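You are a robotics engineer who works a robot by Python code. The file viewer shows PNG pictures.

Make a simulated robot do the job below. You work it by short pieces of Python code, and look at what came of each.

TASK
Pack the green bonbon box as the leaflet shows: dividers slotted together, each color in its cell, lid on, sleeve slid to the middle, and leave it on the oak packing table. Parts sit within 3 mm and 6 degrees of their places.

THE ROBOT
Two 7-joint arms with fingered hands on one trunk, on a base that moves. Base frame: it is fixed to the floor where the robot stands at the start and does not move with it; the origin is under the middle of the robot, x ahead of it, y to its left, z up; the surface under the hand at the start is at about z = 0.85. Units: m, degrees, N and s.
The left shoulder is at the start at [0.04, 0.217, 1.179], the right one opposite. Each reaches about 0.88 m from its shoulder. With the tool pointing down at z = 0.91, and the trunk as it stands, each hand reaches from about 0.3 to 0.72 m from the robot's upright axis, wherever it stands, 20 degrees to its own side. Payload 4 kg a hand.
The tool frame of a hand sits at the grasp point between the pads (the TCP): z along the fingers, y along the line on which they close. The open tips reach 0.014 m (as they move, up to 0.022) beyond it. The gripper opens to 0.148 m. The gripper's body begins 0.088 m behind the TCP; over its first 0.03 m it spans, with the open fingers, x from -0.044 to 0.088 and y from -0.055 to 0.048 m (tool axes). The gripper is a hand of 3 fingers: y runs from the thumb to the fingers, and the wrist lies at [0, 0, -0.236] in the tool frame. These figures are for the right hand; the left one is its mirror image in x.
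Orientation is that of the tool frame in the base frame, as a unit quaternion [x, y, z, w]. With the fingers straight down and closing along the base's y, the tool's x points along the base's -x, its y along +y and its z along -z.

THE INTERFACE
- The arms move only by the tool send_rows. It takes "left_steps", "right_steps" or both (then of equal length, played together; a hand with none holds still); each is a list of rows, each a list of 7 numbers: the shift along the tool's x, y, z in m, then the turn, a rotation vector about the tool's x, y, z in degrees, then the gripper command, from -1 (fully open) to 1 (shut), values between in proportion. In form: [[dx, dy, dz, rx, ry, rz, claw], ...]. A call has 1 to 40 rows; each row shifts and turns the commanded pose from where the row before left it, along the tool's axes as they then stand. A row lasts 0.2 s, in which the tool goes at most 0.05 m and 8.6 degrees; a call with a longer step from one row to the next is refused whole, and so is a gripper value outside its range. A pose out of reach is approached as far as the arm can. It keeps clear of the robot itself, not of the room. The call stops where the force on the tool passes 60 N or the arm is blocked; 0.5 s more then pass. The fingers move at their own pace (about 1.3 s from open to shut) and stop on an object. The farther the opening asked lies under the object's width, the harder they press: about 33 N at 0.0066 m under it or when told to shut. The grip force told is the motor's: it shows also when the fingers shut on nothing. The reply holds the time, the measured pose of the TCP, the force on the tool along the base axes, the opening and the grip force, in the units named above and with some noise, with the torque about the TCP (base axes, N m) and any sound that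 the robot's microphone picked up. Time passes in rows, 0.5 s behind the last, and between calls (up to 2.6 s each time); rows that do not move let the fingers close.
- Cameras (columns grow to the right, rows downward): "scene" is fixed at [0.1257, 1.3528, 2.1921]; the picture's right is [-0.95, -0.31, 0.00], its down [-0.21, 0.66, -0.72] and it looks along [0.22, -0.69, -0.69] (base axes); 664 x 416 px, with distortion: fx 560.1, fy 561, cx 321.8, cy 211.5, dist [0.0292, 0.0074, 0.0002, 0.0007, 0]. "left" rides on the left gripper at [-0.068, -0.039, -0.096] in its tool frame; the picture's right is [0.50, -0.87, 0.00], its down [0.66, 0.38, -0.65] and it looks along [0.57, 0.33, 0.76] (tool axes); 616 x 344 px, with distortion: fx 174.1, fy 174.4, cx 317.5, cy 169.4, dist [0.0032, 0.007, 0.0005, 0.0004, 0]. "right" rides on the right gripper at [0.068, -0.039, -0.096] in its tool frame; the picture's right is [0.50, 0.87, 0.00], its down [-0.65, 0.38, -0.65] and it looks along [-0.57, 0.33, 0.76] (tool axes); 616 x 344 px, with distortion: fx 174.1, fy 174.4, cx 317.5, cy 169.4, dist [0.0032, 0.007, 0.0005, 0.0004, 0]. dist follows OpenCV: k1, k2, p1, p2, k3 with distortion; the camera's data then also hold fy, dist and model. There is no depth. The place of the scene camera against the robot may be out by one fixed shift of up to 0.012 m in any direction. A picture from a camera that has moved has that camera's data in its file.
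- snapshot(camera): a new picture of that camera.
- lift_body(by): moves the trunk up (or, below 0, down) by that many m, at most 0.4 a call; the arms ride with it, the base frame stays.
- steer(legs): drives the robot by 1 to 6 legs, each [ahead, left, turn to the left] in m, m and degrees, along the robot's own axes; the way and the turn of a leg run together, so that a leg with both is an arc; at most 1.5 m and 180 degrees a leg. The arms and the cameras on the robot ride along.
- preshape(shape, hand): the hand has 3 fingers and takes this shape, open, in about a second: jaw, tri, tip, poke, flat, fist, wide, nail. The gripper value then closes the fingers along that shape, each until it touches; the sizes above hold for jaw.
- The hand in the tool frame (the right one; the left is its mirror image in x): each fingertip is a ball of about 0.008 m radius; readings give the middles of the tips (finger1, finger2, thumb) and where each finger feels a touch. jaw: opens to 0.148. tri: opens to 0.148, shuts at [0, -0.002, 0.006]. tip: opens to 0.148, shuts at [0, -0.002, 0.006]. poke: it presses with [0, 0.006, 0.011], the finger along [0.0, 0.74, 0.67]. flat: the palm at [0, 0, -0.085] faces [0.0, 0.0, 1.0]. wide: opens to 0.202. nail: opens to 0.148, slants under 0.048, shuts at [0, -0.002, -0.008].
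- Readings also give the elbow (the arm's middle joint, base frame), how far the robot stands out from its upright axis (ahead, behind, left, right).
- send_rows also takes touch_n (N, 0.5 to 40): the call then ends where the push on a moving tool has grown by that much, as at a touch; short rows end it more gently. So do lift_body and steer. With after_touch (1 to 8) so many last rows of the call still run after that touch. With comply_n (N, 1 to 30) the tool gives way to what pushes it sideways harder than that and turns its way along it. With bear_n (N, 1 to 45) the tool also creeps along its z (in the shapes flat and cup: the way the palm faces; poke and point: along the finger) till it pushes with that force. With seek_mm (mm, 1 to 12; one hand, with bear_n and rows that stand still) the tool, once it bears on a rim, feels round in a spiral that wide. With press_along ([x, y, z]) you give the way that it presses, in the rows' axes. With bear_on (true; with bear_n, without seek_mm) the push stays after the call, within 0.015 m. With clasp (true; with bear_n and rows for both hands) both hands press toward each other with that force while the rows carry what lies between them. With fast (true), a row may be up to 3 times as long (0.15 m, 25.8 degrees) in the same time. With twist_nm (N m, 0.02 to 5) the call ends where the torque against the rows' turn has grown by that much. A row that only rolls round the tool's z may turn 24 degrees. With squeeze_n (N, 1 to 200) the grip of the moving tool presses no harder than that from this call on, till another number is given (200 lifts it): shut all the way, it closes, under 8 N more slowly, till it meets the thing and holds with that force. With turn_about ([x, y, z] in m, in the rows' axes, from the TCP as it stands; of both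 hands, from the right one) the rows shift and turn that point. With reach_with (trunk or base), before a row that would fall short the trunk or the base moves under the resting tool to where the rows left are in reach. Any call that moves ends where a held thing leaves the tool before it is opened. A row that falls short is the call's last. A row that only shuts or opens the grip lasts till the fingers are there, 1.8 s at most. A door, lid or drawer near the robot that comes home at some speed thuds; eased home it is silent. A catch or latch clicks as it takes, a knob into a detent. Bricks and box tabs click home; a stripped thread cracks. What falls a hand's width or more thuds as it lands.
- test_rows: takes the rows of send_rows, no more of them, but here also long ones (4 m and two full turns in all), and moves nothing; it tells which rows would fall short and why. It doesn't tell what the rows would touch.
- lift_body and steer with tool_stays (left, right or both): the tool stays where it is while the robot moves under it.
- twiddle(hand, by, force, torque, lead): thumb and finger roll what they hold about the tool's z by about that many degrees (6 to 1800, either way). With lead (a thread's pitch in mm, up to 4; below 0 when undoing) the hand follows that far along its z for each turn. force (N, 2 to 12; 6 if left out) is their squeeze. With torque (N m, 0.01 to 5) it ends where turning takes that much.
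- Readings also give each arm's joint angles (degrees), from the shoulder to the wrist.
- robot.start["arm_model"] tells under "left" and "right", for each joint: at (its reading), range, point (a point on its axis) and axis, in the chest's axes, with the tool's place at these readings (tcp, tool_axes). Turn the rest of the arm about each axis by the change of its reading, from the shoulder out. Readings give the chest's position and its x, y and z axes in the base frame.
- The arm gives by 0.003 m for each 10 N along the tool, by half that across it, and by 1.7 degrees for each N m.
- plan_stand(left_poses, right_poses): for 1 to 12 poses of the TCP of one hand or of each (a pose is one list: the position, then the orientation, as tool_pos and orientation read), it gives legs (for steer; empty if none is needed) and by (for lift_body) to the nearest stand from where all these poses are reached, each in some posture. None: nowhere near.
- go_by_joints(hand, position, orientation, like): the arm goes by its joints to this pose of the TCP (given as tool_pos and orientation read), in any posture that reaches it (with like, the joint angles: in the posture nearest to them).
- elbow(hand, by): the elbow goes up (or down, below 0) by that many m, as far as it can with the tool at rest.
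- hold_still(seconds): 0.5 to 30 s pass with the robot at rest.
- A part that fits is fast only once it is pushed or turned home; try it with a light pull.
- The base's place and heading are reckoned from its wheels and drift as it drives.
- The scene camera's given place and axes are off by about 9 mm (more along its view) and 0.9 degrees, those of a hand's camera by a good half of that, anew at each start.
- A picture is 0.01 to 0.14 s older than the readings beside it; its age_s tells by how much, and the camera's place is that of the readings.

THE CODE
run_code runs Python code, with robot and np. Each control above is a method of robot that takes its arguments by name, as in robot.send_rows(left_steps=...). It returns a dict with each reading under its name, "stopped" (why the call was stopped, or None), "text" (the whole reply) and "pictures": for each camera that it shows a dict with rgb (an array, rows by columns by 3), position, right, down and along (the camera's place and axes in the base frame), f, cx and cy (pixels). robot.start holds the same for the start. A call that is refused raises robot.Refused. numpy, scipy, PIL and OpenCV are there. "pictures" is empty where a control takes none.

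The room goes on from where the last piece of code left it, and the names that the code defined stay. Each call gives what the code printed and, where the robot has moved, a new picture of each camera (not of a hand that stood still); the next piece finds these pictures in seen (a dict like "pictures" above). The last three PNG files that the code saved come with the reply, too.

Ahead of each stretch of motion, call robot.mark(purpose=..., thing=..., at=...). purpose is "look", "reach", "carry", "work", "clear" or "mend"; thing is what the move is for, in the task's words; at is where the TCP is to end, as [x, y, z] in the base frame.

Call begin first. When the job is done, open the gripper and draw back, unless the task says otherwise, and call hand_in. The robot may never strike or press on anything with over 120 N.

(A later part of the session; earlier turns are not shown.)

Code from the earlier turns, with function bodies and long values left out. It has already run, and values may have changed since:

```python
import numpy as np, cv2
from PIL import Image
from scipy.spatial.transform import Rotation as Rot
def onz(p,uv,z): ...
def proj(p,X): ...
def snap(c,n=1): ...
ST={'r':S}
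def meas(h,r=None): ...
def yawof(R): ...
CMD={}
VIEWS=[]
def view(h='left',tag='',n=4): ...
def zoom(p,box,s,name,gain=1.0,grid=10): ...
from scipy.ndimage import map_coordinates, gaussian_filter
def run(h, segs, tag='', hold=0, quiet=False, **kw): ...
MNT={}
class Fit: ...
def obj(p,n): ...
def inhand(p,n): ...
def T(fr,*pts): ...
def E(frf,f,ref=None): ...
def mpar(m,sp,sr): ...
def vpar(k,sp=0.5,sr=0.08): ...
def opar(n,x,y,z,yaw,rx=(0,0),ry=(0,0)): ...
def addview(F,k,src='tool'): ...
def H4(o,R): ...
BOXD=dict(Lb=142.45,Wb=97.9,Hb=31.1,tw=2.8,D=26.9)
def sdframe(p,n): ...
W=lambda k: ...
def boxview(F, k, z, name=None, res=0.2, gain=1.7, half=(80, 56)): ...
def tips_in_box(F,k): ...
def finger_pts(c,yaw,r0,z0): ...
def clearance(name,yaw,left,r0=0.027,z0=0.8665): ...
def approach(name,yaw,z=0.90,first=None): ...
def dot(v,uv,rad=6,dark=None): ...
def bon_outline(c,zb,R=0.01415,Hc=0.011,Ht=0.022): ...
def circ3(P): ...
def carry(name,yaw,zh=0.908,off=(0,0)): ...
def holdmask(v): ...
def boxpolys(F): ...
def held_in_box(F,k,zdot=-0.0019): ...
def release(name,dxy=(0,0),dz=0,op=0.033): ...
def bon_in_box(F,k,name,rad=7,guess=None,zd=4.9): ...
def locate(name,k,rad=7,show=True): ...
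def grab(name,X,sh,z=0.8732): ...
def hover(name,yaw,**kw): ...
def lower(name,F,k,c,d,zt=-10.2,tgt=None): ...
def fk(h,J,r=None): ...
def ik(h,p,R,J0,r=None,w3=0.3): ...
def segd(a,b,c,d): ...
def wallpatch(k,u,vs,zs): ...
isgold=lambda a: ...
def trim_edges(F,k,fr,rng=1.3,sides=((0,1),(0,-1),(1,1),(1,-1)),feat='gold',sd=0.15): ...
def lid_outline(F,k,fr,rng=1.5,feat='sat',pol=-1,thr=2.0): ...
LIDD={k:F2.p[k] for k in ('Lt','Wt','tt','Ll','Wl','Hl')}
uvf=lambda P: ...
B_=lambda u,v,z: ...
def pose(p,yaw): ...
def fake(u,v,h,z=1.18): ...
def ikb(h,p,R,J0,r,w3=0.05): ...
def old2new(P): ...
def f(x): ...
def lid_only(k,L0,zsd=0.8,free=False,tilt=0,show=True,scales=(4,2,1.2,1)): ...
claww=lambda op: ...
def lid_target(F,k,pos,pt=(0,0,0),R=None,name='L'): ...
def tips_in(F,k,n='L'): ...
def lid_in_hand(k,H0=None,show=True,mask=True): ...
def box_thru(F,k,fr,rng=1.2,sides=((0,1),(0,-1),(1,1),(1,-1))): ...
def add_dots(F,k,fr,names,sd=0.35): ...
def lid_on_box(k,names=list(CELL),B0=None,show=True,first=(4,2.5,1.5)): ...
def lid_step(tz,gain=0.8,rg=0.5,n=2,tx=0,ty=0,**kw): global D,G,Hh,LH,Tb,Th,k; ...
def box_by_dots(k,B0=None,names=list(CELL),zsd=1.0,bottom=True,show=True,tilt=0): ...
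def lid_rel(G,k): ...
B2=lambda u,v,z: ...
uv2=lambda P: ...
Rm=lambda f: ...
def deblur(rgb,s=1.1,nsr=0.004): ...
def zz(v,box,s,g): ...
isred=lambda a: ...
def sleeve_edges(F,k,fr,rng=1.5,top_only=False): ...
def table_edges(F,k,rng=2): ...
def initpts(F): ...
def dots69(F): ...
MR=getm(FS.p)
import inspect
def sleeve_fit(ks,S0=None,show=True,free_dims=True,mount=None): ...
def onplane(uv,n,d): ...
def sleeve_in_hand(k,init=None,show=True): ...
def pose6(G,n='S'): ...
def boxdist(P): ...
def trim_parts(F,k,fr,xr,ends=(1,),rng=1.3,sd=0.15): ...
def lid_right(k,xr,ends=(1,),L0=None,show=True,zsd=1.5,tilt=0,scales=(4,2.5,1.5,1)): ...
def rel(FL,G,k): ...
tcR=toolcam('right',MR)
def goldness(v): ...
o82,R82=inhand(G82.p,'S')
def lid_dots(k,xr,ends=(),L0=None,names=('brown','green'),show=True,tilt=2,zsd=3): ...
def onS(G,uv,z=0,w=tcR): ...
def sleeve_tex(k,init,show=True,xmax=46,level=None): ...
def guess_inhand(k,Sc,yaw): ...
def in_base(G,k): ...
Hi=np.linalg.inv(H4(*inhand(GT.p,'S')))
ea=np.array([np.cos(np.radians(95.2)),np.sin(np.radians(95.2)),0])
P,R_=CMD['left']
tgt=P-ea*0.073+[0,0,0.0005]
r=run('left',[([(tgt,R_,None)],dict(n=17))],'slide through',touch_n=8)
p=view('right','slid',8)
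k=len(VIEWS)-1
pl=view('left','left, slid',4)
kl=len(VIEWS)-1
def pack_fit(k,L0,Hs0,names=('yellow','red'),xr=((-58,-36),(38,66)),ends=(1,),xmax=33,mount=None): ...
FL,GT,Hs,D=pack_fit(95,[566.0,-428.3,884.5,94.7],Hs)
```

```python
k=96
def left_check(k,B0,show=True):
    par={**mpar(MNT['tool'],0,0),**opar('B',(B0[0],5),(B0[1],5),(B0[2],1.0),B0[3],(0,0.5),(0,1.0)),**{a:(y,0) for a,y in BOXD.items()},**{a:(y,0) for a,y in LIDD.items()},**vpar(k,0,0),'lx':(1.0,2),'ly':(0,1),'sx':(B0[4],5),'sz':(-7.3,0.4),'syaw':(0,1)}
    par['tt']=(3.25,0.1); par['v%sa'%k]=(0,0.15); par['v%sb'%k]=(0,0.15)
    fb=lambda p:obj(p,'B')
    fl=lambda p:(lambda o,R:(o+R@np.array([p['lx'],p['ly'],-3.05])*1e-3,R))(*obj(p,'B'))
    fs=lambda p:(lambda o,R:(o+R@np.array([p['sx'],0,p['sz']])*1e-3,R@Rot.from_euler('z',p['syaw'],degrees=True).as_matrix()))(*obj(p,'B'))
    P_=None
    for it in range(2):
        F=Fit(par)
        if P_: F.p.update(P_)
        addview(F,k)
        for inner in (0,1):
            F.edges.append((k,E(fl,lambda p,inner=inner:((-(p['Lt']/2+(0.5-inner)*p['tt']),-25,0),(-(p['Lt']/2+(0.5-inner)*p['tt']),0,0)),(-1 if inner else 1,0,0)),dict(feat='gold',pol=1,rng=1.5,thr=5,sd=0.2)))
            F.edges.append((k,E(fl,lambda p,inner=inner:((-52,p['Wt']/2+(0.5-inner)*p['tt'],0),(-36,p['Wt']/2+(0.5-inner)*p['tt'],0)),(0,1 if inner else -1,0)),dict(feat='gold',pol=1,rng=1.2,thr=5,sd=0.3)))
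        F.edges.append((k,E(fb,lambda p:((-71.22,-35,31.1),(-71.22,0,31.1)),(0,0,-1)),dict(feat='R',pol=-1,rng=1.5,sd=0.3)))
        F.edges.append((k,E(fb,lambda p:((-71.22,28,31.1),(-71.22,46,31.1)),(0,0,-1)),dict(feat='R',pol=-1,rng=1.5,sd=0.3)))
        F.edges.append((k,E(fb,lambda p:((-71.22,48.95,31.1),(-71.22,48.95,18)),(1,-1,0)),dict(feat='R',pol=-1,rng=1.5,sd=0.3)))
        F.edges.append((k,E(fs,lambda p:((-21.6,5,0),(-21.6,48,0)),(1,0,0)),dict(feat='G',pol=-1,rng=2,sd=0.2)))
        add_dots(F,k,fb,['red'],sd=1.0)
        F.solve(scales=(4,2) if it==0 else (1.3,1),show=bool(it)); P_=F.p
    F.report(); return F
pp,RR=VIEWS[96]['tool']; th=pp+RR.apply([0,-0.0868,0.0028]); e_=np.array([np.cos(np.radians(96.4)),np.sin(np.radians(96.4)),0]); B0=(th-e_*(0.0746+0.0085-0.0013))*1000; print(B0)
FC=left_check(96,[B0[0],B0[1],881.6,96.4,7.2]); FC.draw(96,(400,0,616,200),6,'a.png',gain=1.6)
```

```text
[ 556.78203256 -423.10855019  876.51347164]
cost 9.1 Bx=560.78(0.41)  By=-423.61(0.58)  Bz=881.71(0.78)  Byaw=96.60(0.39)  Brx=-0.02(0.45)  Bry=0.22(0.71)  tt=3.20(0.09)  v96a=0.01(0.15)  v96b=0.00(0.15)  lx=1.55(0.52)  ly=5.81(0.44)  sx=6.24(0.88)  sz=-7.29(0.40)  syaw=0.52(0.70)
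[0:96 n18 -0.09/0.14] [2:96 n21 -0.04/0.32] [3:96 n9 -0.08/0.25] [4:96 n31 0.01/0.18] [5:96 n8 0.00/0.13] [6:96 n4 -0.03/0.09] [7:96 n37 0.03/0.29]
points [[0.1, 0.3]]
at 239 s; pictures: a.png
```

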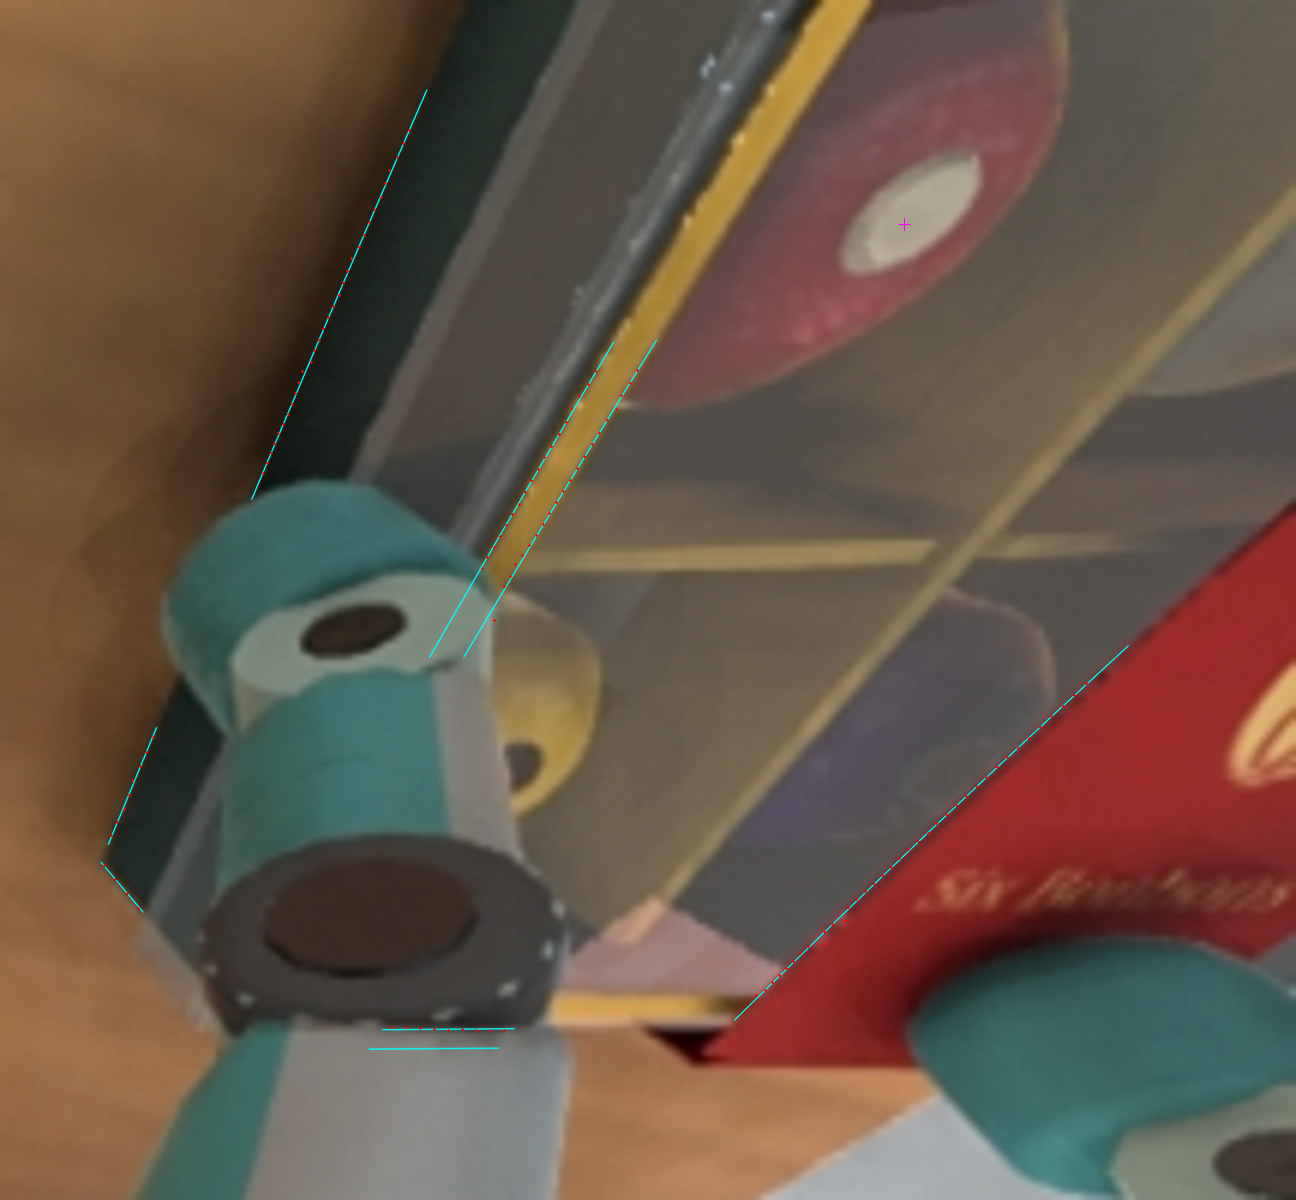

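```python
P,R_=CMD['left']; tgt=P-ea*0.0065
r=run('left',[([(tgt,R_,None)],dict(n=3,ease=False))],'to middle',touch_n=8)
ST['r']=r
p=view('right','centred',8); k=len(VIEWS)-1; print(k)
Image.fromarray(p['rgb']).resize((1540,860),Image.BICUBIC).save('r.png')
pl=view('left','left, centred',4); kl=len(VIEWS)-1; print(kl)
FL,GT,Hs,D=pack_fit(k,[567.1,-433.7,884.4,96.0],Hs,xr=((-62,-40),(44,66)))
FL.draw(k,(180,0,430,195),6,'a.png')
```

```text
to middle rows 3 stopped None pos [ 0.4999 -0.278   0.8779] yaw 35.89 err mm [-0.   1.3  0.1] eang [-0.14  0.07 -0.36]
   F [0.3, 0.7, 0.0] M [-0.02, 0.03, 0.01] open 0.1561 grip 0.0 J [82.6, 17.6, -92.7, 116.7, -134.6, 108.6, 16.1]
   tips [[-0.0749, 0.0432, 0.0026], [0.0746, 0.0444, 0.0034], [0.0003, -0.0857, 0.0029]]
   extra left_touch [None, None, [0.005, -0.0938, 0.0013]]
   extra right_still pressing with 10
   extra right_touch [[0.0467, 0.0221, 0.0154], None, [0.0053, -0.0546, 0.0142]]
97
98
tex [ 18.78 -13.54  16.37  60.87   1.19   1.66   0.98  -0.01] rms 0.520
sleeve in base [ 565.7 -434.9  888.6] yaw -174.62 z axis [ 0.4  -1.98]
cost 28.6 Lx=567.24(0.11)  Ly=-432.81(0.28)  Lz=884.24(0.08)  Lyaw=96.46(0.04)  Lrx=-1.64(0.30)  Lry=-0.36(0.09)  tt=3.21(0.05)  dx=0.69(0.30)  dy=-0.14(0.20)
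[0:97 n17 0.55/0.41] [1:97 n42 0.39/0.40] [2:97 n27 -0.02/0.12] [3:97 n27 -0.11/0.09] [4:97 n25 -0.07/0.13] [5:97 n25 -0.10/0.09] [6:97 n8 0.17/0.14] [7:97 n8 0.19/0.06] [8:97 n8 0.10/0.09] [9:97 n8 0.10/0.07]
points [[-0.2, 0.2], [0.2, -0.1]]
sleeve top middle in lid [ 1.89  1.31 -4.37] yaw,roll,pitch [1.17 2.11 2.41]
[[-18.7 -53.4  -5.5]
 [-20.7  55.1  -1.4]
 [-17.  -54.9  34.9]
 [-19.   53.6  38.9]
 [ 24.5 -52.5  -7.3]
 [ 22.5  56.   -3.2]
 [ 26.2 -54.   33.1]
 [ 24.2  54.5  37.2]]
sleeve middle along box 1.20, along lid 1.89
at 241 s; pictures: scene, left, r.png, a.png
```

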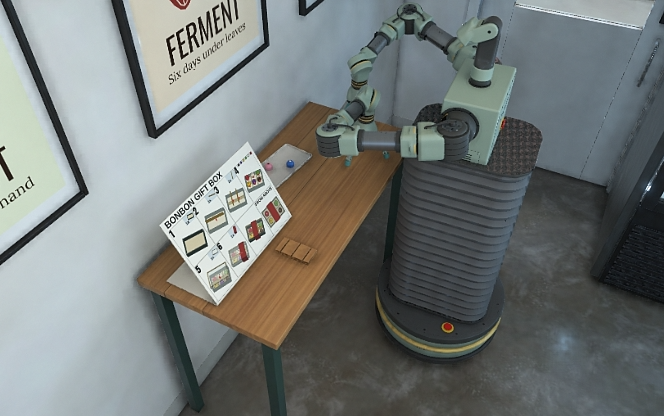

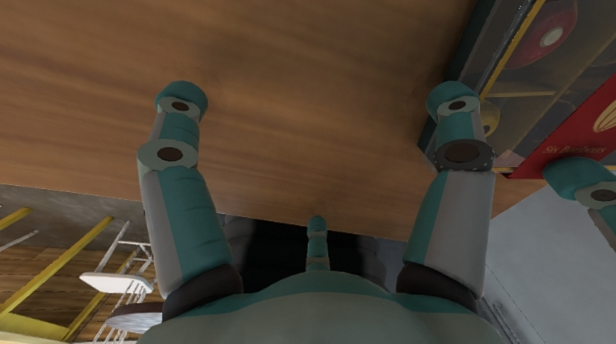

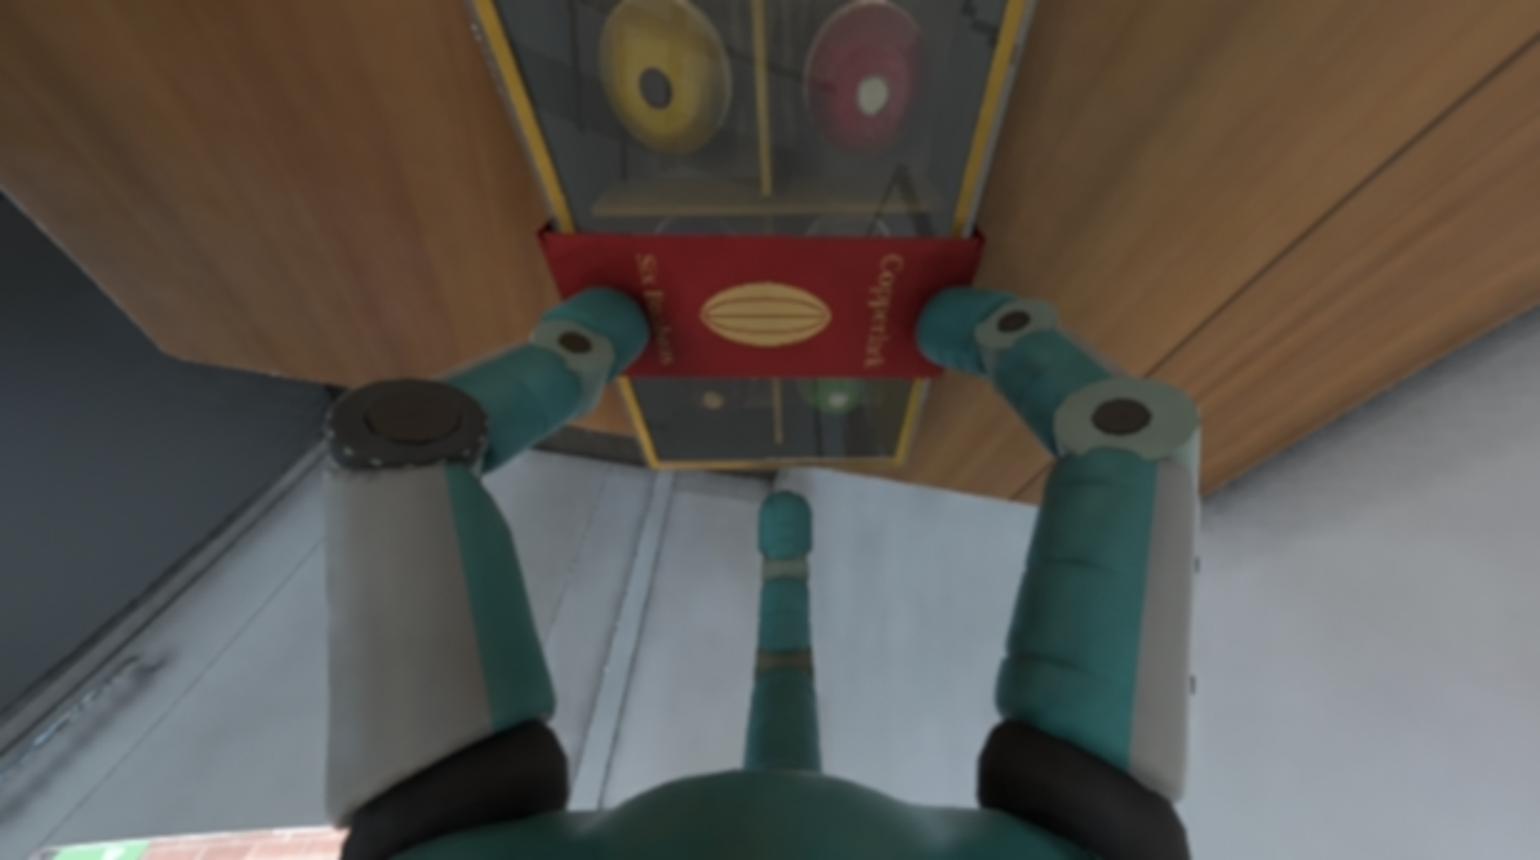

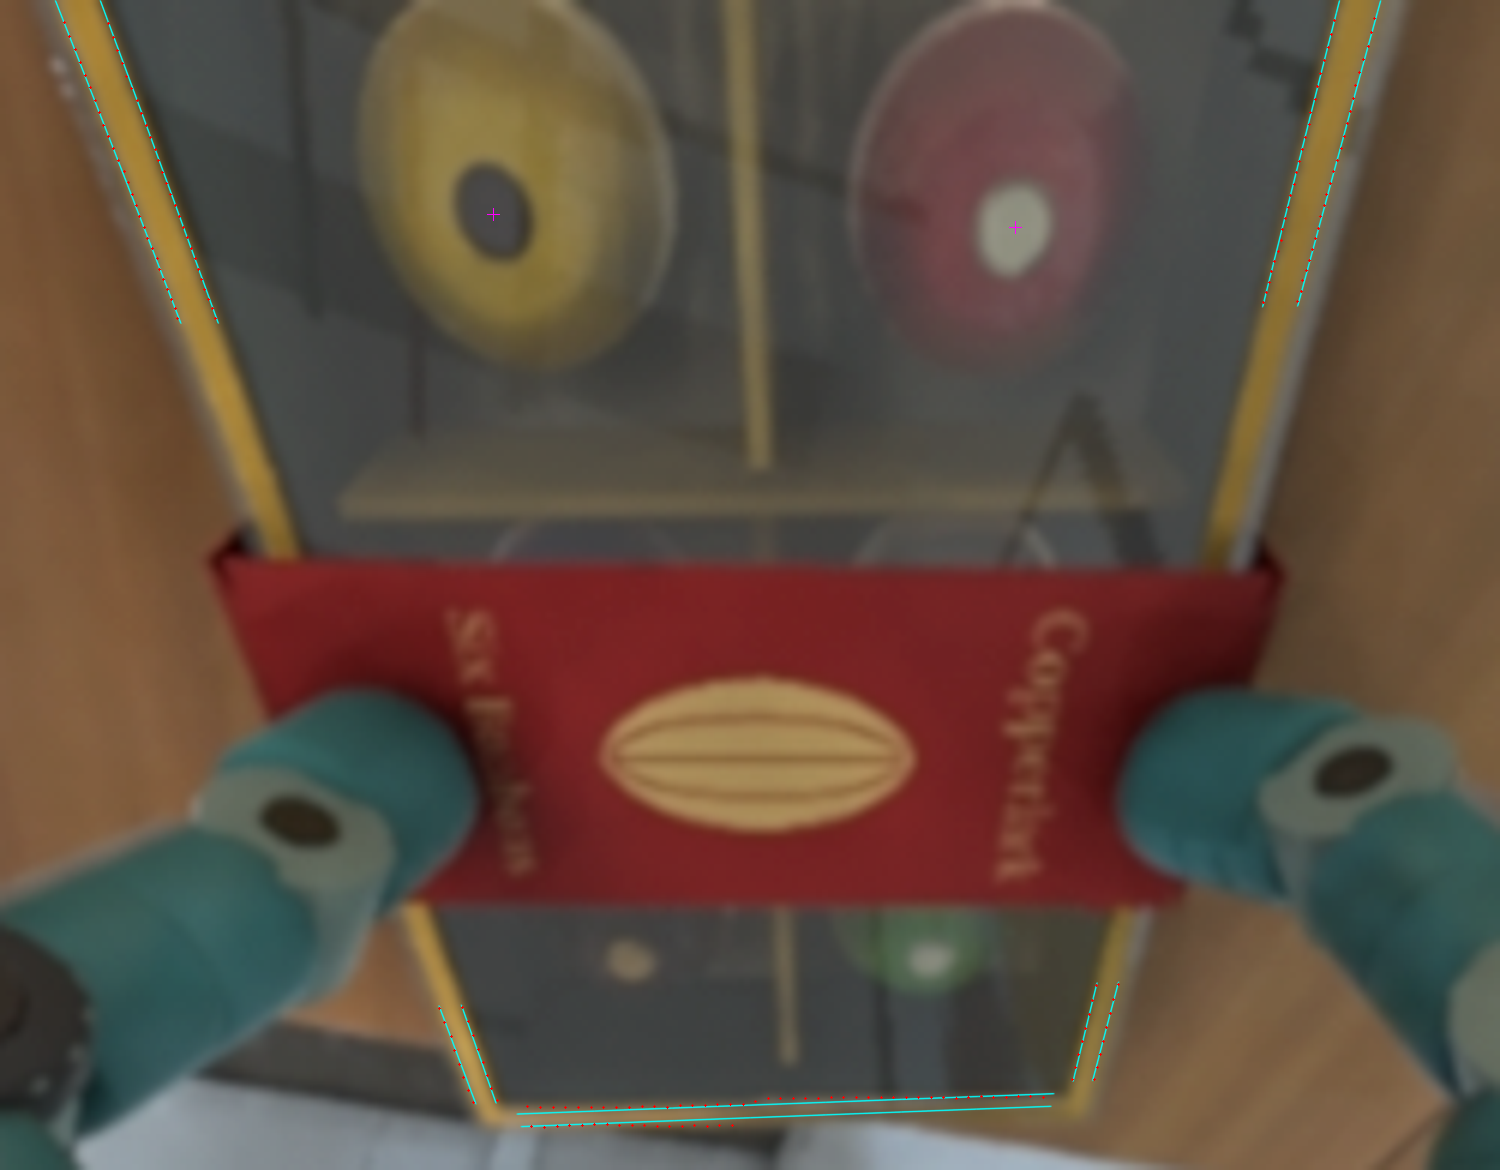

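```python
src=inspect.getsource(left_check).replace("((-52,p['Wt']/2+(0.5-inner)*p['tt'],0),(-36,p['Wt']/2+(0.5-inner)*p['tt'],0))","((-31,p['Wt']/2+(0.5-inner)*p['tt'],0),(-21,p['Wt']/2+(0.5-inner)*p['tt'],0))").replace("-25,0),(-(p['Lt']/2+(0.5-inner)*p['tt']),0,0))","-47,0),(-(p['Lt']/2+(0.5-inner)*p['tt']),-9,0))").replace("add_dots(F,k,fb,['red'],sd=1.0)","F.points.append((k,PT(fb,lambda p:DOTS['red']),REDUV,0.7))")
exec(src)
v=VIEWS[98]; f=v['rgb'].astype(float); sub=f[15:55,530:580]; m=(sub[...,1]>0.8*sub[...,0])&(sub[...,1]>0.85*np.percentile(sub[...,1],99))
yy,xx=np.nonzero(m); REDUV=np.array([xx.mean()+530,yy.mean()+15]); print(REDUV,m.sum())
FC=left_check(98,[561.5,-429.8,881.7,96.9,0.3]); FC.draw(98,(400,0,616,200),6,'a.png',gain=1.6)
# box by the four dots alone, sleeve by its edges, both in the right picture
k=97
par={**mpar(MR,0,0),**opar('B',(567.2,10),(-433.5,10),(881.2,2),96.4,(0,0.5),(0,0.5)),**vpar(k,0,0),'sx':(0,5),'sz':(-7.4,0.5),'sy':(0,1),'syaw':(0,1.5),'Ws':(43.2,0.3)}
par['v%sb'%k]=(-0.3,0)
fb=lambda p:obj(p,'B'); fs=lambda p:(lambda o,R:(o+R@np.array([p['sx'],p['sy'],p['sz']])*1e-3,R@Rot.from_euler('z',p['syaw'],degrees=True).as_matrix()))(*obj(p,'B'))
F=Fit(par); addview(F,k); add_dots(F,k,fb,['yellow','red','brown','green'],sd=0.3)
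F.edges.append((k,E(fs,lambda p:((-p['Ws']/2,-42,0),(-p['Ws']/2,42,0)),(1,0,0)),dict(feat='G',pol=-1,rng=2,sd=0.15)))
F.edges.append((k,E(fs,lambda p:((p['Ws']/2,-42,0),(p['Ws']/2,42,0)),(-1,0,0)),dict(feat='G',pol=-1,rng=2,sd=0.15)))
F.solve(); F.report()
```

```text
[552.2994012  36.5508982] 167
cost 5.2 Bx=564.19(0.36)  By=-428.64(0.60)  Bz=882.66(1.03)  Byaw=96.90(0.39)  Brx=0.06(0.43)  Bry=-0.25(0.84)  tt=3.23(0.08)  v98a=0.03(0.16)  v98b=0.00(0.15)  lx=1.05(0.56)  ly=1.27(0.57)  sx=-0.55(0.85)  sz=-7.29(0.40)  syaw=0.90(0.70)
[0:98 n47 0.01/0.17] [1:98 n3 -0.30/0.48] [2:98 n47 0.01/0.05] [3:98 n6 -0.04/0.13] [4:98 n31 -0.02/0.31] [5:98 n8 -0.04/0.06] [6:98 n4 -0.00/0.07] [7:98 n37 -0.01/0.13]
points [[-0.2, -0.1]]
cost 5.1 Bx=567.05(0.17)  By=-433.54(0.12)  Bz=880.60(0.38)  Byaw=96.49(0.19)  Brx=0.17(0.46)  Bry=-0.25(0.36)  sx=1.53(0.38)  sz=-7.58(0.53)  sy=0.00(1.00)  syaw=1.11(0.31)  Ws=43.37(0.27)
[0:97 n58 0.01/0.26] [1:97 n45 0.04/0.12]
points [[0.0, -0.1], [-0.0, 0.0], [0.3, 0.4], [-0.2, 0.0]]
at 241 s; pictures: a.png
```

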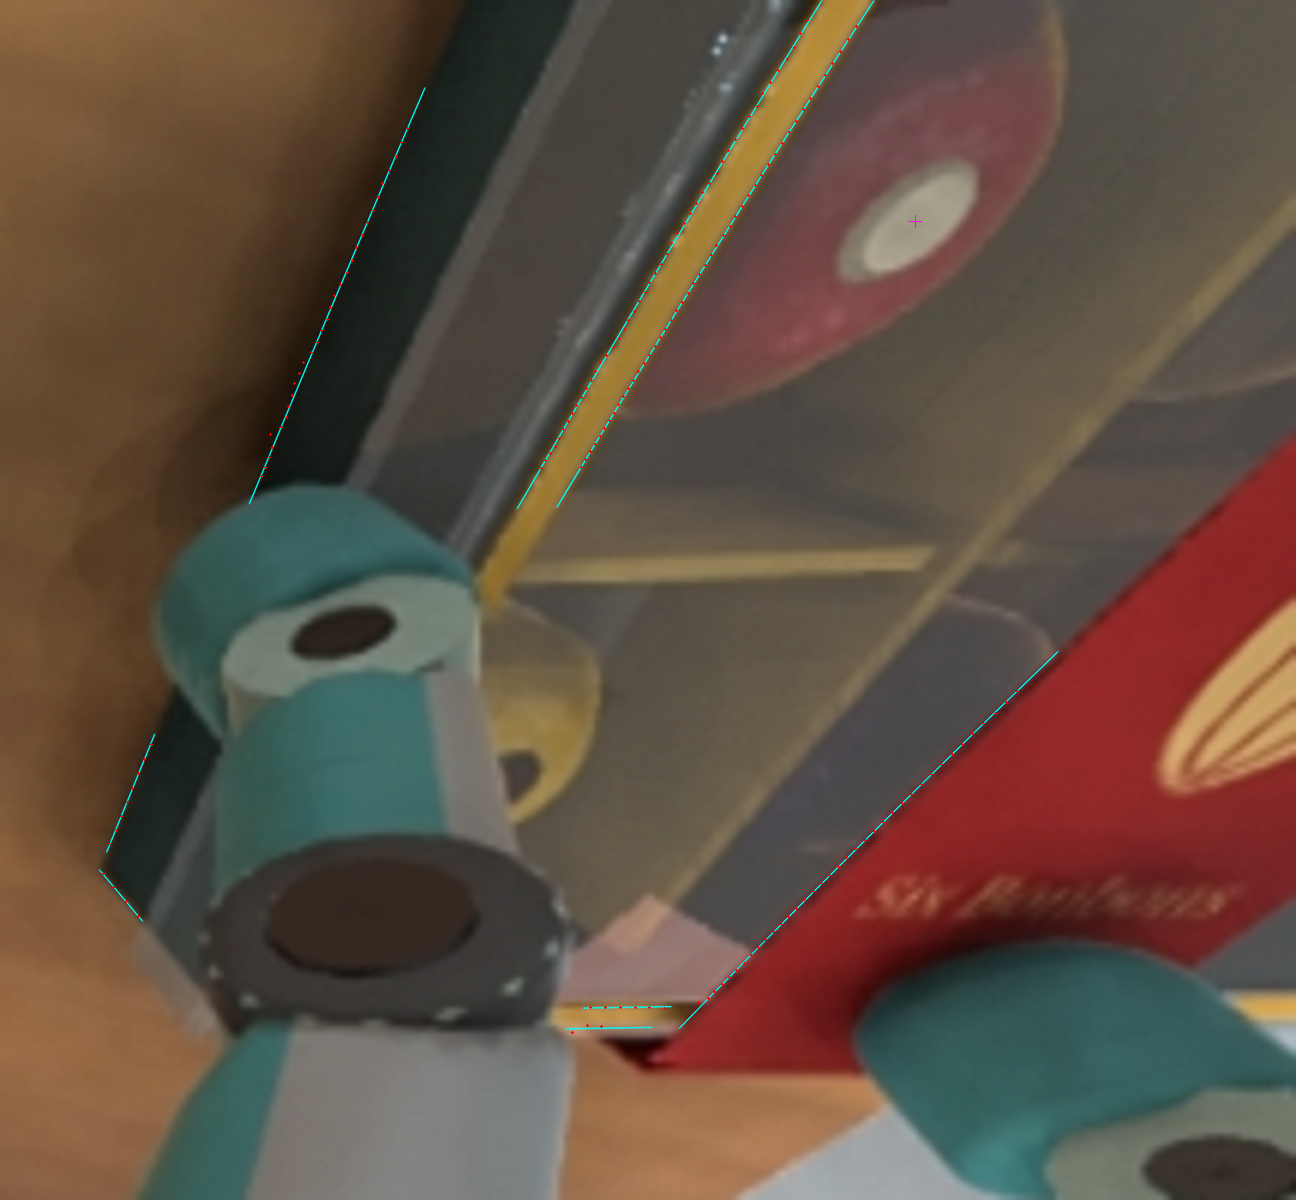

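```python
P,R_=CMD['left']; endL=np.array([0.485,-0.15,0.99])
robot.mark(purpose='clear',thing='bonbon box',at=[float(x) for x in endL])
r=run('left',[([(P+ea*0.008,R_,None)],dict(n=1)),([(P+ea*0.028+[0,0,0.012],R_,None)],dict(n=1)),([(endL,R_,-1.0)],dict(n=5))],'left clear')
P,R_=meas('right'); CMD['right']=(P,R_); endR=np.array([0.575,-0.52,1.0])
robot.mark(purpose='clear',thing='sleeve',at=[float(x) for x in endR])
r=run('right',[([(P+[0,0,0.004],R_,None)],dict(n=1)),([(P+[0,0,0.016],R_,None)],dict(n=1)),([(endR,R_,-1.0)],dict(n=5))],'right clear')
p=view('right','final',8); k=len(VIEWS)-1; print(k)
Image.fromarray(p['rgb']).resize((1540,860),Image.BICUBIC).save('r.png')
```

```text
left clear rows 7 stopped None pos [ 0.4858 -0.1487  0.9911] yaw 35.89 err mm [0.8 1.3 1.1] eang [-0.25  0.04 -0.36]
   F [0.7, -0.4, 0.4] M [0.01, 0.01, 0.01] open 0.202 grip 0.1 J [96.0, 39.6, -85.0, 132.4, -120.0, 114.8, 6.7]
   tips [[-0.0953, 0.0548, -0.0115], [0.0949, 0.0552, -0.0124], [-0.0005, -0.1085, -0.013]]
   extra right_still pressing with 10
   extra right_touch [[0.0471, 0.0215, 0.0149], None, [0.0048, -0.0561, 0.0146]]
right clear rows 7 stopped None pos [ 0.5721 -0.5208  0.995 ] yaw -113.68 err mm [-2.9 -0.8 -5. ] eang [-0.57  0.44 -0.18]
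   F [0.4, -0.5, -0.5] M [-0.01, 0.02, 0.03] open 0.1467 grip 0.1 J [114.7, 38.2, -114.9, 106.4, -105.9, 95.8, -128.1]
   tips [[0.071, 0.0411, 0.0067], [-0.0712, 0.041, 0.0053], [-0.0005, -0.0816, 0.0064]]
99
at 245 s; pictures: scene, right, left, r.png
```

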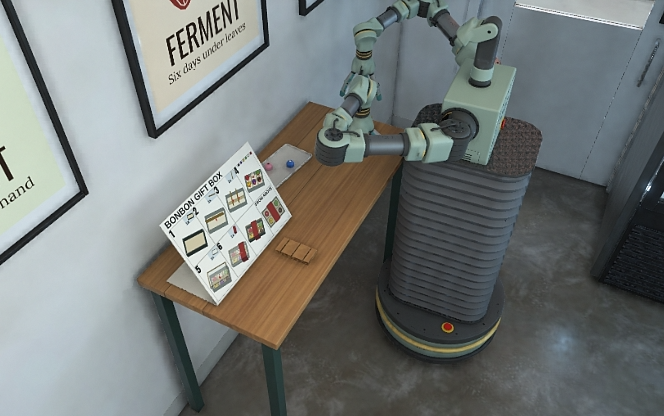

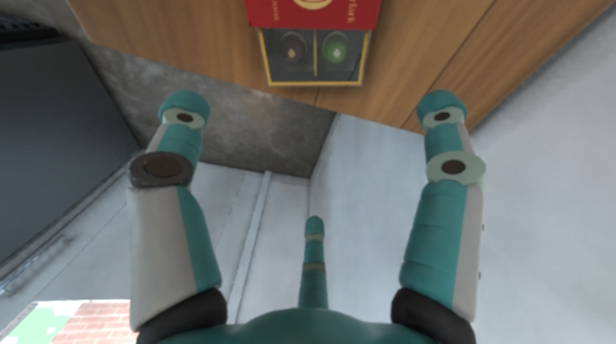

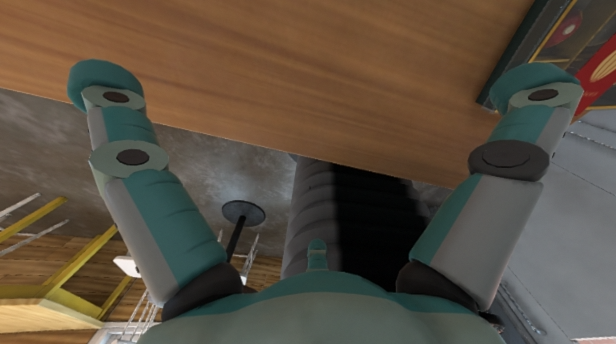

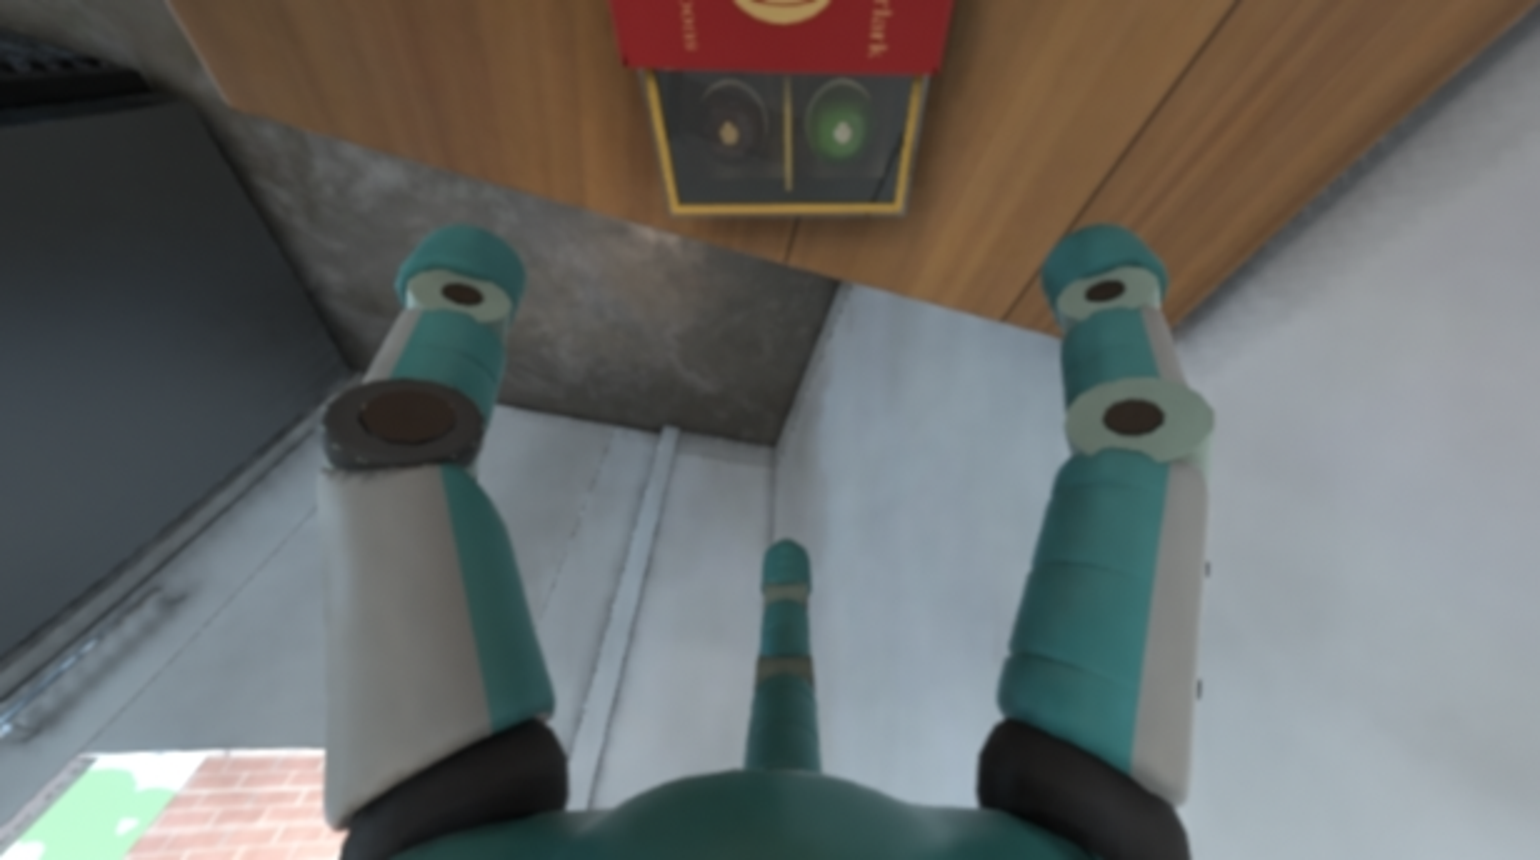

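```python
k=99
par={**mpar(MR,0,0),**opar('B',(567.2,10),(-433.5,10),(881.2,3),96.4,(0,0.3),(0,0.3)),**vpar(k,0,0),**{a:(y,0) for a,y in LIDD.items()},'lx':(1,3),'ly':(0,2),'lyaw':(0,1),'sx':(0,5),'sz':(-7.4,0.5),'sy':(0,2),'syaw':(0,1.5)}
par['v%sb'%k]=(-0.3,0); par['tt']=(3.2,0.2)
fb=lambda p:obj(p,'B')
fs=lambda p:(lambda o,R:(o+R@np.array([p['sx'],p['sy'],p['sz']])*1e-3,R@Rot.from_euler('z',p['syaw'],degrees=True).as_matrix()))(*obj(p,'B'))
fl=lambda p:(lambda o,R:(o+R@np.array([p['lx'],p['ly'],-3.05])*1e-3,R@Rot.from_euler('z',p['lyaw'],degrees=True).as_matrix()))(*obj(p,'B'))
P_=None
for it in range(2):
    F=Fit(par)
    if P_: F.p.update(P_)
    addview(F,k); add_dots(F,k,fb,['brown','green'],sd=0.2); trim_parts(F,k,fl,[(30,66)],(1,))
    F.edges.append((k,E(fs,lambda p:((21.6,-42,0),(21.6,42,0)),(-1,0,0)),dict(feat='redr',pol=1,rng=2,sd=0.15,thr=0.5)))
    for sg in (1,-1): F.edges.append((k,E(fs,lambda p,sg=sg:((2,sg*54.3,0),(19,sg*54.3,0)),(0,-sg,0)),dict(feat='G',pol=-1,rng=2,sd=0.15)))
    F.solve(scales=(3,2) if it==0 else (1.3,1),show=bool(it)); P_=F.p
F.report(); F.draw(k,(230,0,400,115),9,'a.png')
w=F.views[k][1](F.p)
e=onz(w,[(150,51),(300,101),(380,124)],0.849); print(e)
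e=np.array(e); t=e[2]-e[0]; t/=np.linalg.norm(t); n=np.cross([0,0,1],t)
print('box corners to table end (mm)',[round(float((q-e[0])@n)*1000,1) for q in T(fb(F.p),(71.2,49,31.1),(71.2,-49,31.1),(0,0,31.1))])
ps=snap('scene',3); zoom(ps,(230,80,430,230),7,'s.png')
pl=snap('left',3); zoom(pl,(456,0,616,160),7,'l.png',gain=1.4)
```

```text
cost 17.3 Bx=566.26(0.30)  By=-432.56(0.14)  Bz=880.69(0.34)  Byaw=96.25(0.29)  Brx=-0.01(0.29)  Bry=-0.06(0.31)  tt=3.54(0.09)  lx=0.76(0.15)  ly=0.37(0.31)  lyaw=-0.10(0.32)  sx=2.60(0.18)  sz=-12.34(0.47)  sy=-0.49(0.30)  syaw=1.25(0.35)
[0:99 n38 0.03/0.05] [1:99 n39 0.02/0.07] [2:99 n20 0.01/0.08] [3:99 n20 0.05/0.04] [4:99 n20 -0.03/0.12] [5:99 n20 0.00/0.09] [6:99 n41 0.02/0.12] [7:99 n9 -0.04/0.23] [8:99 n10 0.10/0.46]
points [[-0.0, -0.0], [0.1, 0.0]]
[[ 0.38976471 -0.50213844  0.849     ]
 [ 0.55771118 -0.54067061  0.849     ]
 [ 0.67994193 -0.56386309  0.849     ]]
box corners to table end (mm) [21.8, 52.5, 104.8]
at 245 s; pictures: a.png, s.png, l.png
```

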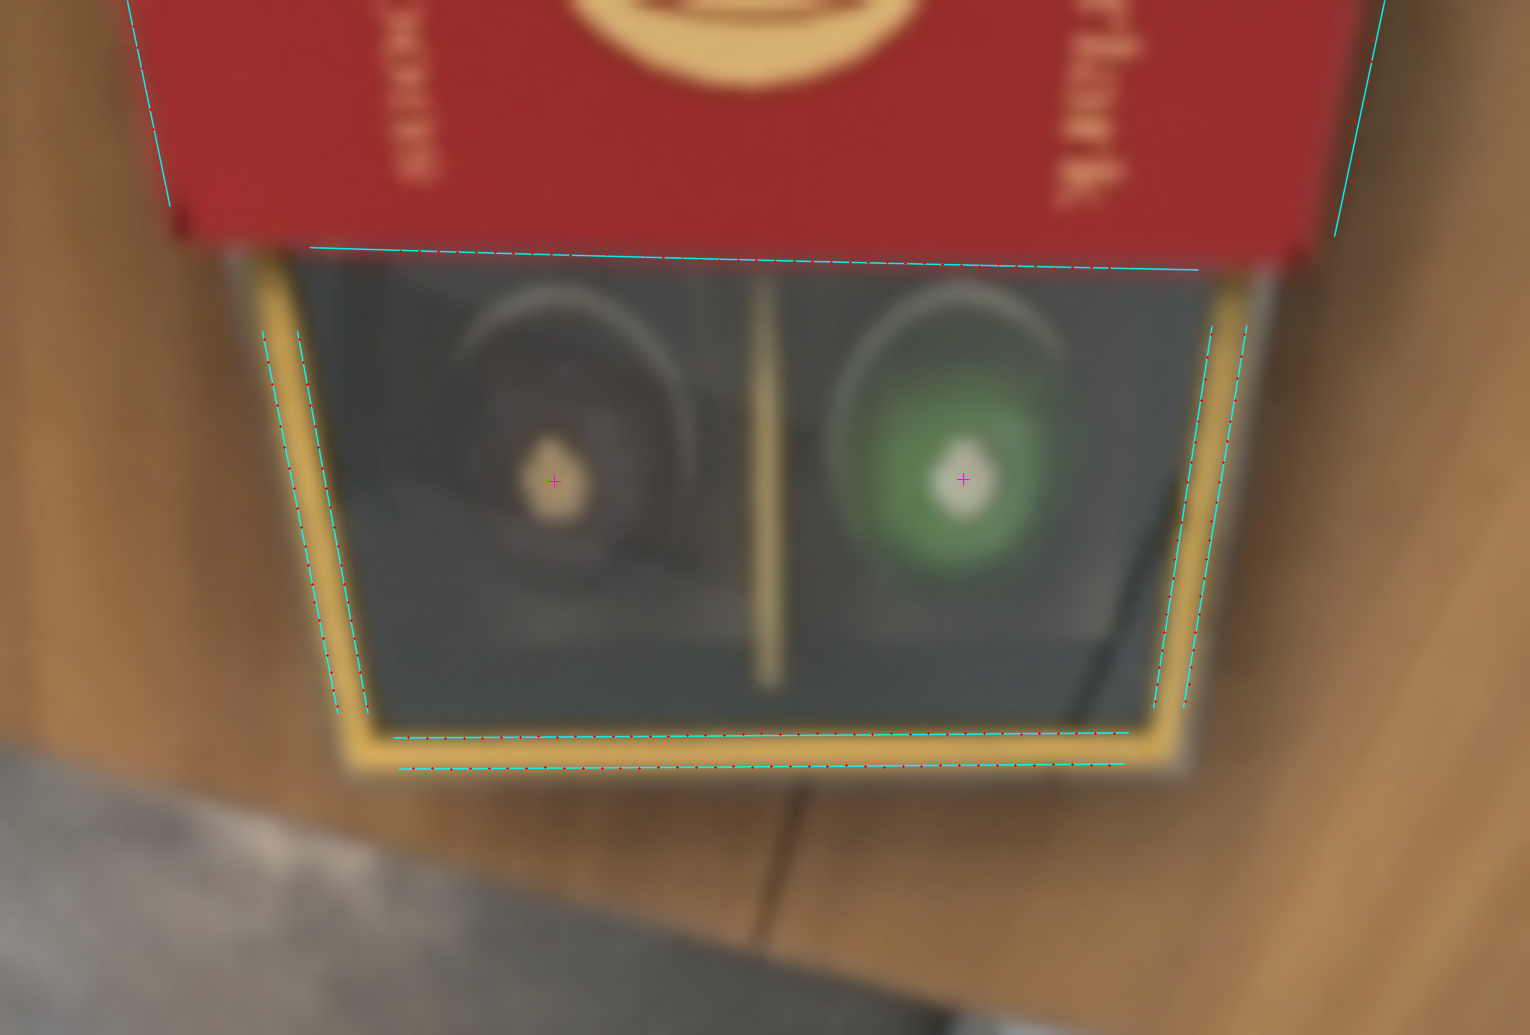

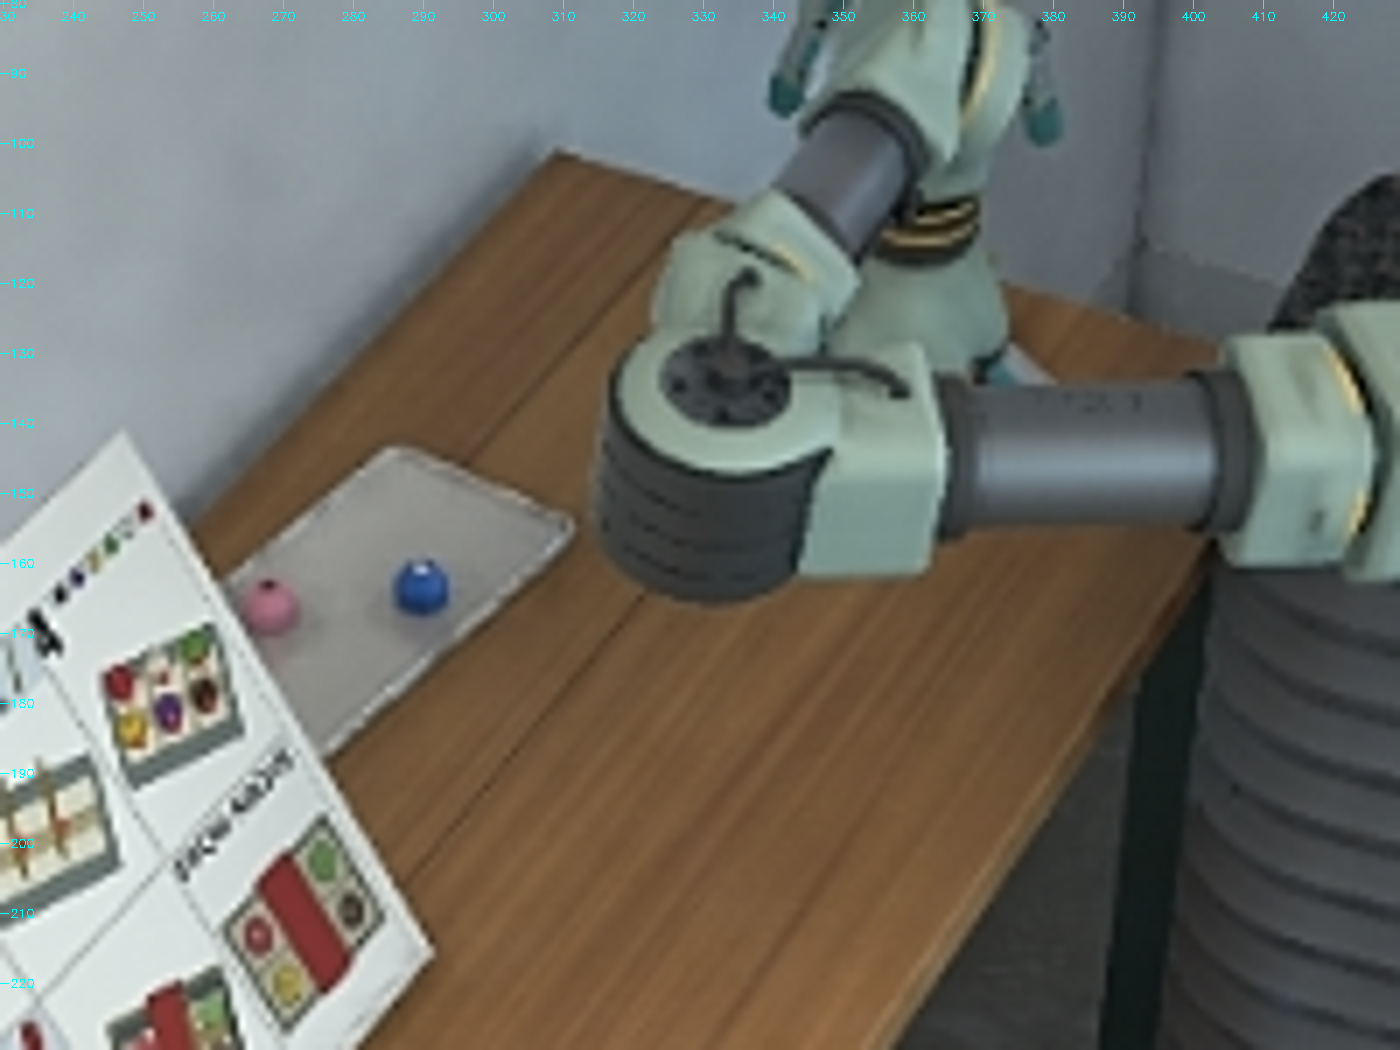

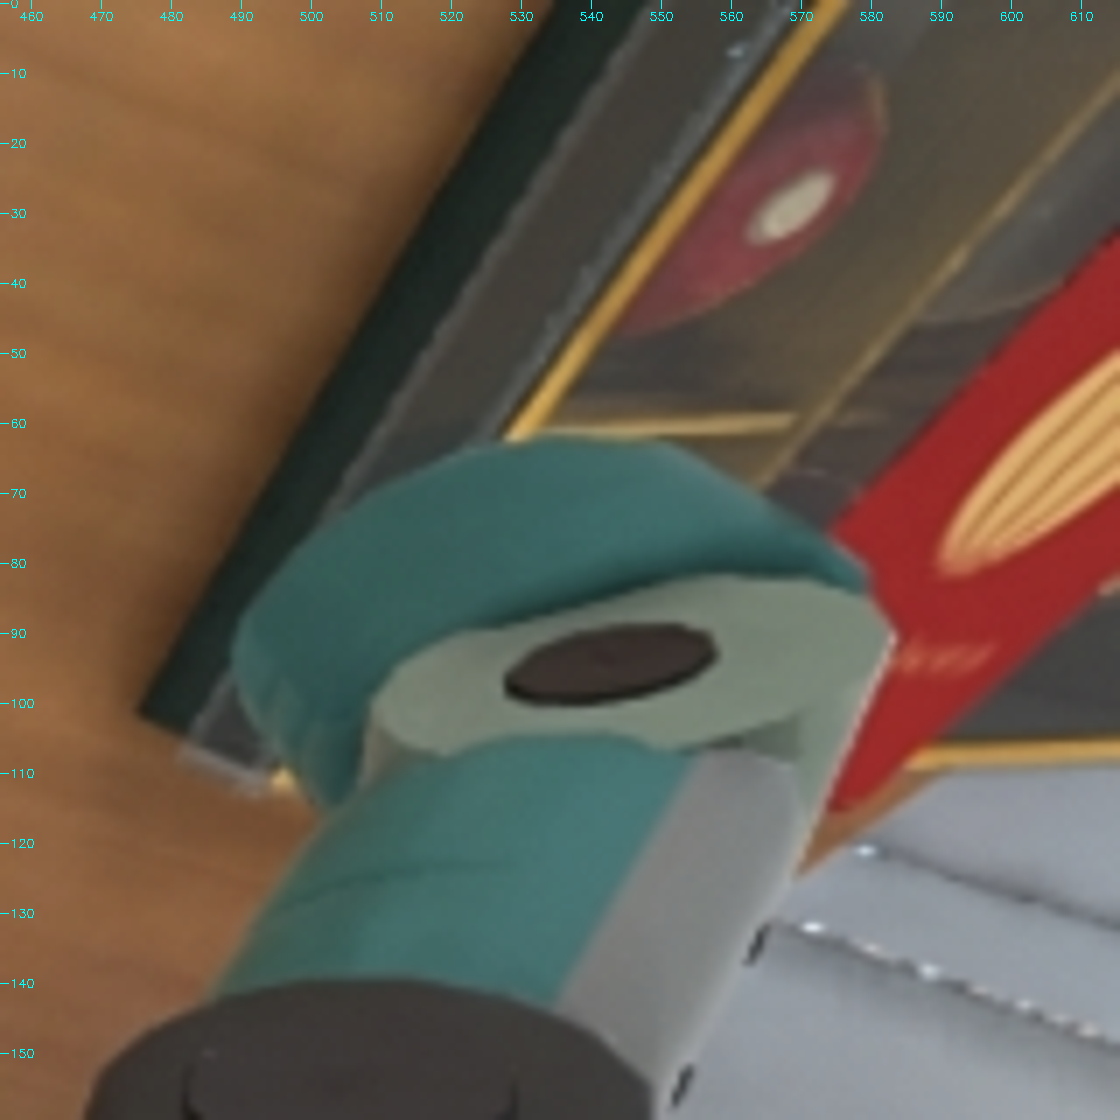

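```python
lin=lambda a:(a/255.0)**2.2
# fine reference of the sleeve top (x across the box, y along it) from view 82
st=0.25; gxs=np.arange(-50,50.01,st); gys=np.arange(-20,20.01,st); GX,GY=np.meshgrid(gxs,gys)
uv=proj(tcR,o82+(np.c_[GX.ravel(),GY.ravel(),np.zeros(GX.size)]*1e-3)@R82.T)
def lum(v): f=v['rgb'].astype(float); return 0.299*f[...,0]+0.587*f[...,1]+0.114*f[...,2]
TEX=map_coordinates(lum(VIEWS[82]),[uv[:,1],uv[:,0]],order=3).reshape(GX.shape)
m=(np.abs(GX)<22)&(np.abs(GY)<14); lo=np.percentile(TEX[m],20); hi=np.percentile(TEX[m],90); wgt=np.clip((TEX-lo)/(hi-lo)*3-1,0,1)*m
print('emblem centre in ref',(wgt*GX).sum()/wgt.sum(),(wgt*GY).sum()/wgt.sum())
prof=TEX[:,np.abs(gxs)<3].mean(1); print([(round(float(y),2),int(q)) for y,q in zip(gys,prof) if abs(y)<12][::2])
def strip(w,v,fr,x0,x1,ys,z,chan=None):
    xs=np.arange(x0,x1,0.25); X,Y=np.meshgrid(xs,ys); o,R=fr; P_=o+(np.c_[X.ravel(),Y.ravel(),np.full(X.size,z)]*1e-3)@R.T; uv=proj(w,P_)
    img=lum(v) if chan is None else v['rgb'][...,chan].astype(float)
    val=map_coordinates(img,[uv[:,1],uv[:,0]],order=3,mode='constant',cval=np.nan) if False else map_coordinates(img,[uv[:,1],uv[:,0]],order=3,mode='nearest')
    val[(uv[:,1]<0)|(uv[:,0]>615)]=np.nan
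    return xs,val.reshape(X.shape).mean(0)
import matplotlib; matplotlib.use('Agg')
```

```text
emblem centre in ref 0.3976234028172941 0.42817413647993413
[(-11.75, 45), (-11.25, 45), (-10.75, 45), (-10.25, 45), (-9.75, 54), (-9.25, 78), (-8.75, 98), (-8.25, 104), (-7.75, 104), (-7.25, 104), (-6.75, 105), (-6.25, 105), (-5.75, 100), (-5.25, 86), (-4.75, 83), (-4.25, 99), (-3.75, 107), (-3.25, 108), (-2.75, 108), (-2.25, 109), (-1.75, 109), (-1.25, 110), (-0.75, 109), (-0.25, 97), (0.25, 83), (0.75, 86), (1.25, 104), (1.75, 112), (2.25, 113), (2.75, 112), (3.25, 112), (3.75, 113), (4.25, 113), (4.75, 106), (5.25, 91), (5.75, 89), (6.25, 101), (6.75, 111), (7.25, 114), (7.75, 115), (8.25, 115), (8.75, 115), (9.25, 107), (9.75, 87), (10.25, 65), (10.75, 51), (11.25, 48), (11.75, 49)]
Traceback (most recent call last):
  File "code186", line 16, in <module>
    import matplotlib; matplotlib.use('Agg')
    ^^^^^^^^^^^^^^^^^
ModuleNotFoundError: No module named 'matplotlib'
at 245 s; pictures: none, as the robot has not moved
```

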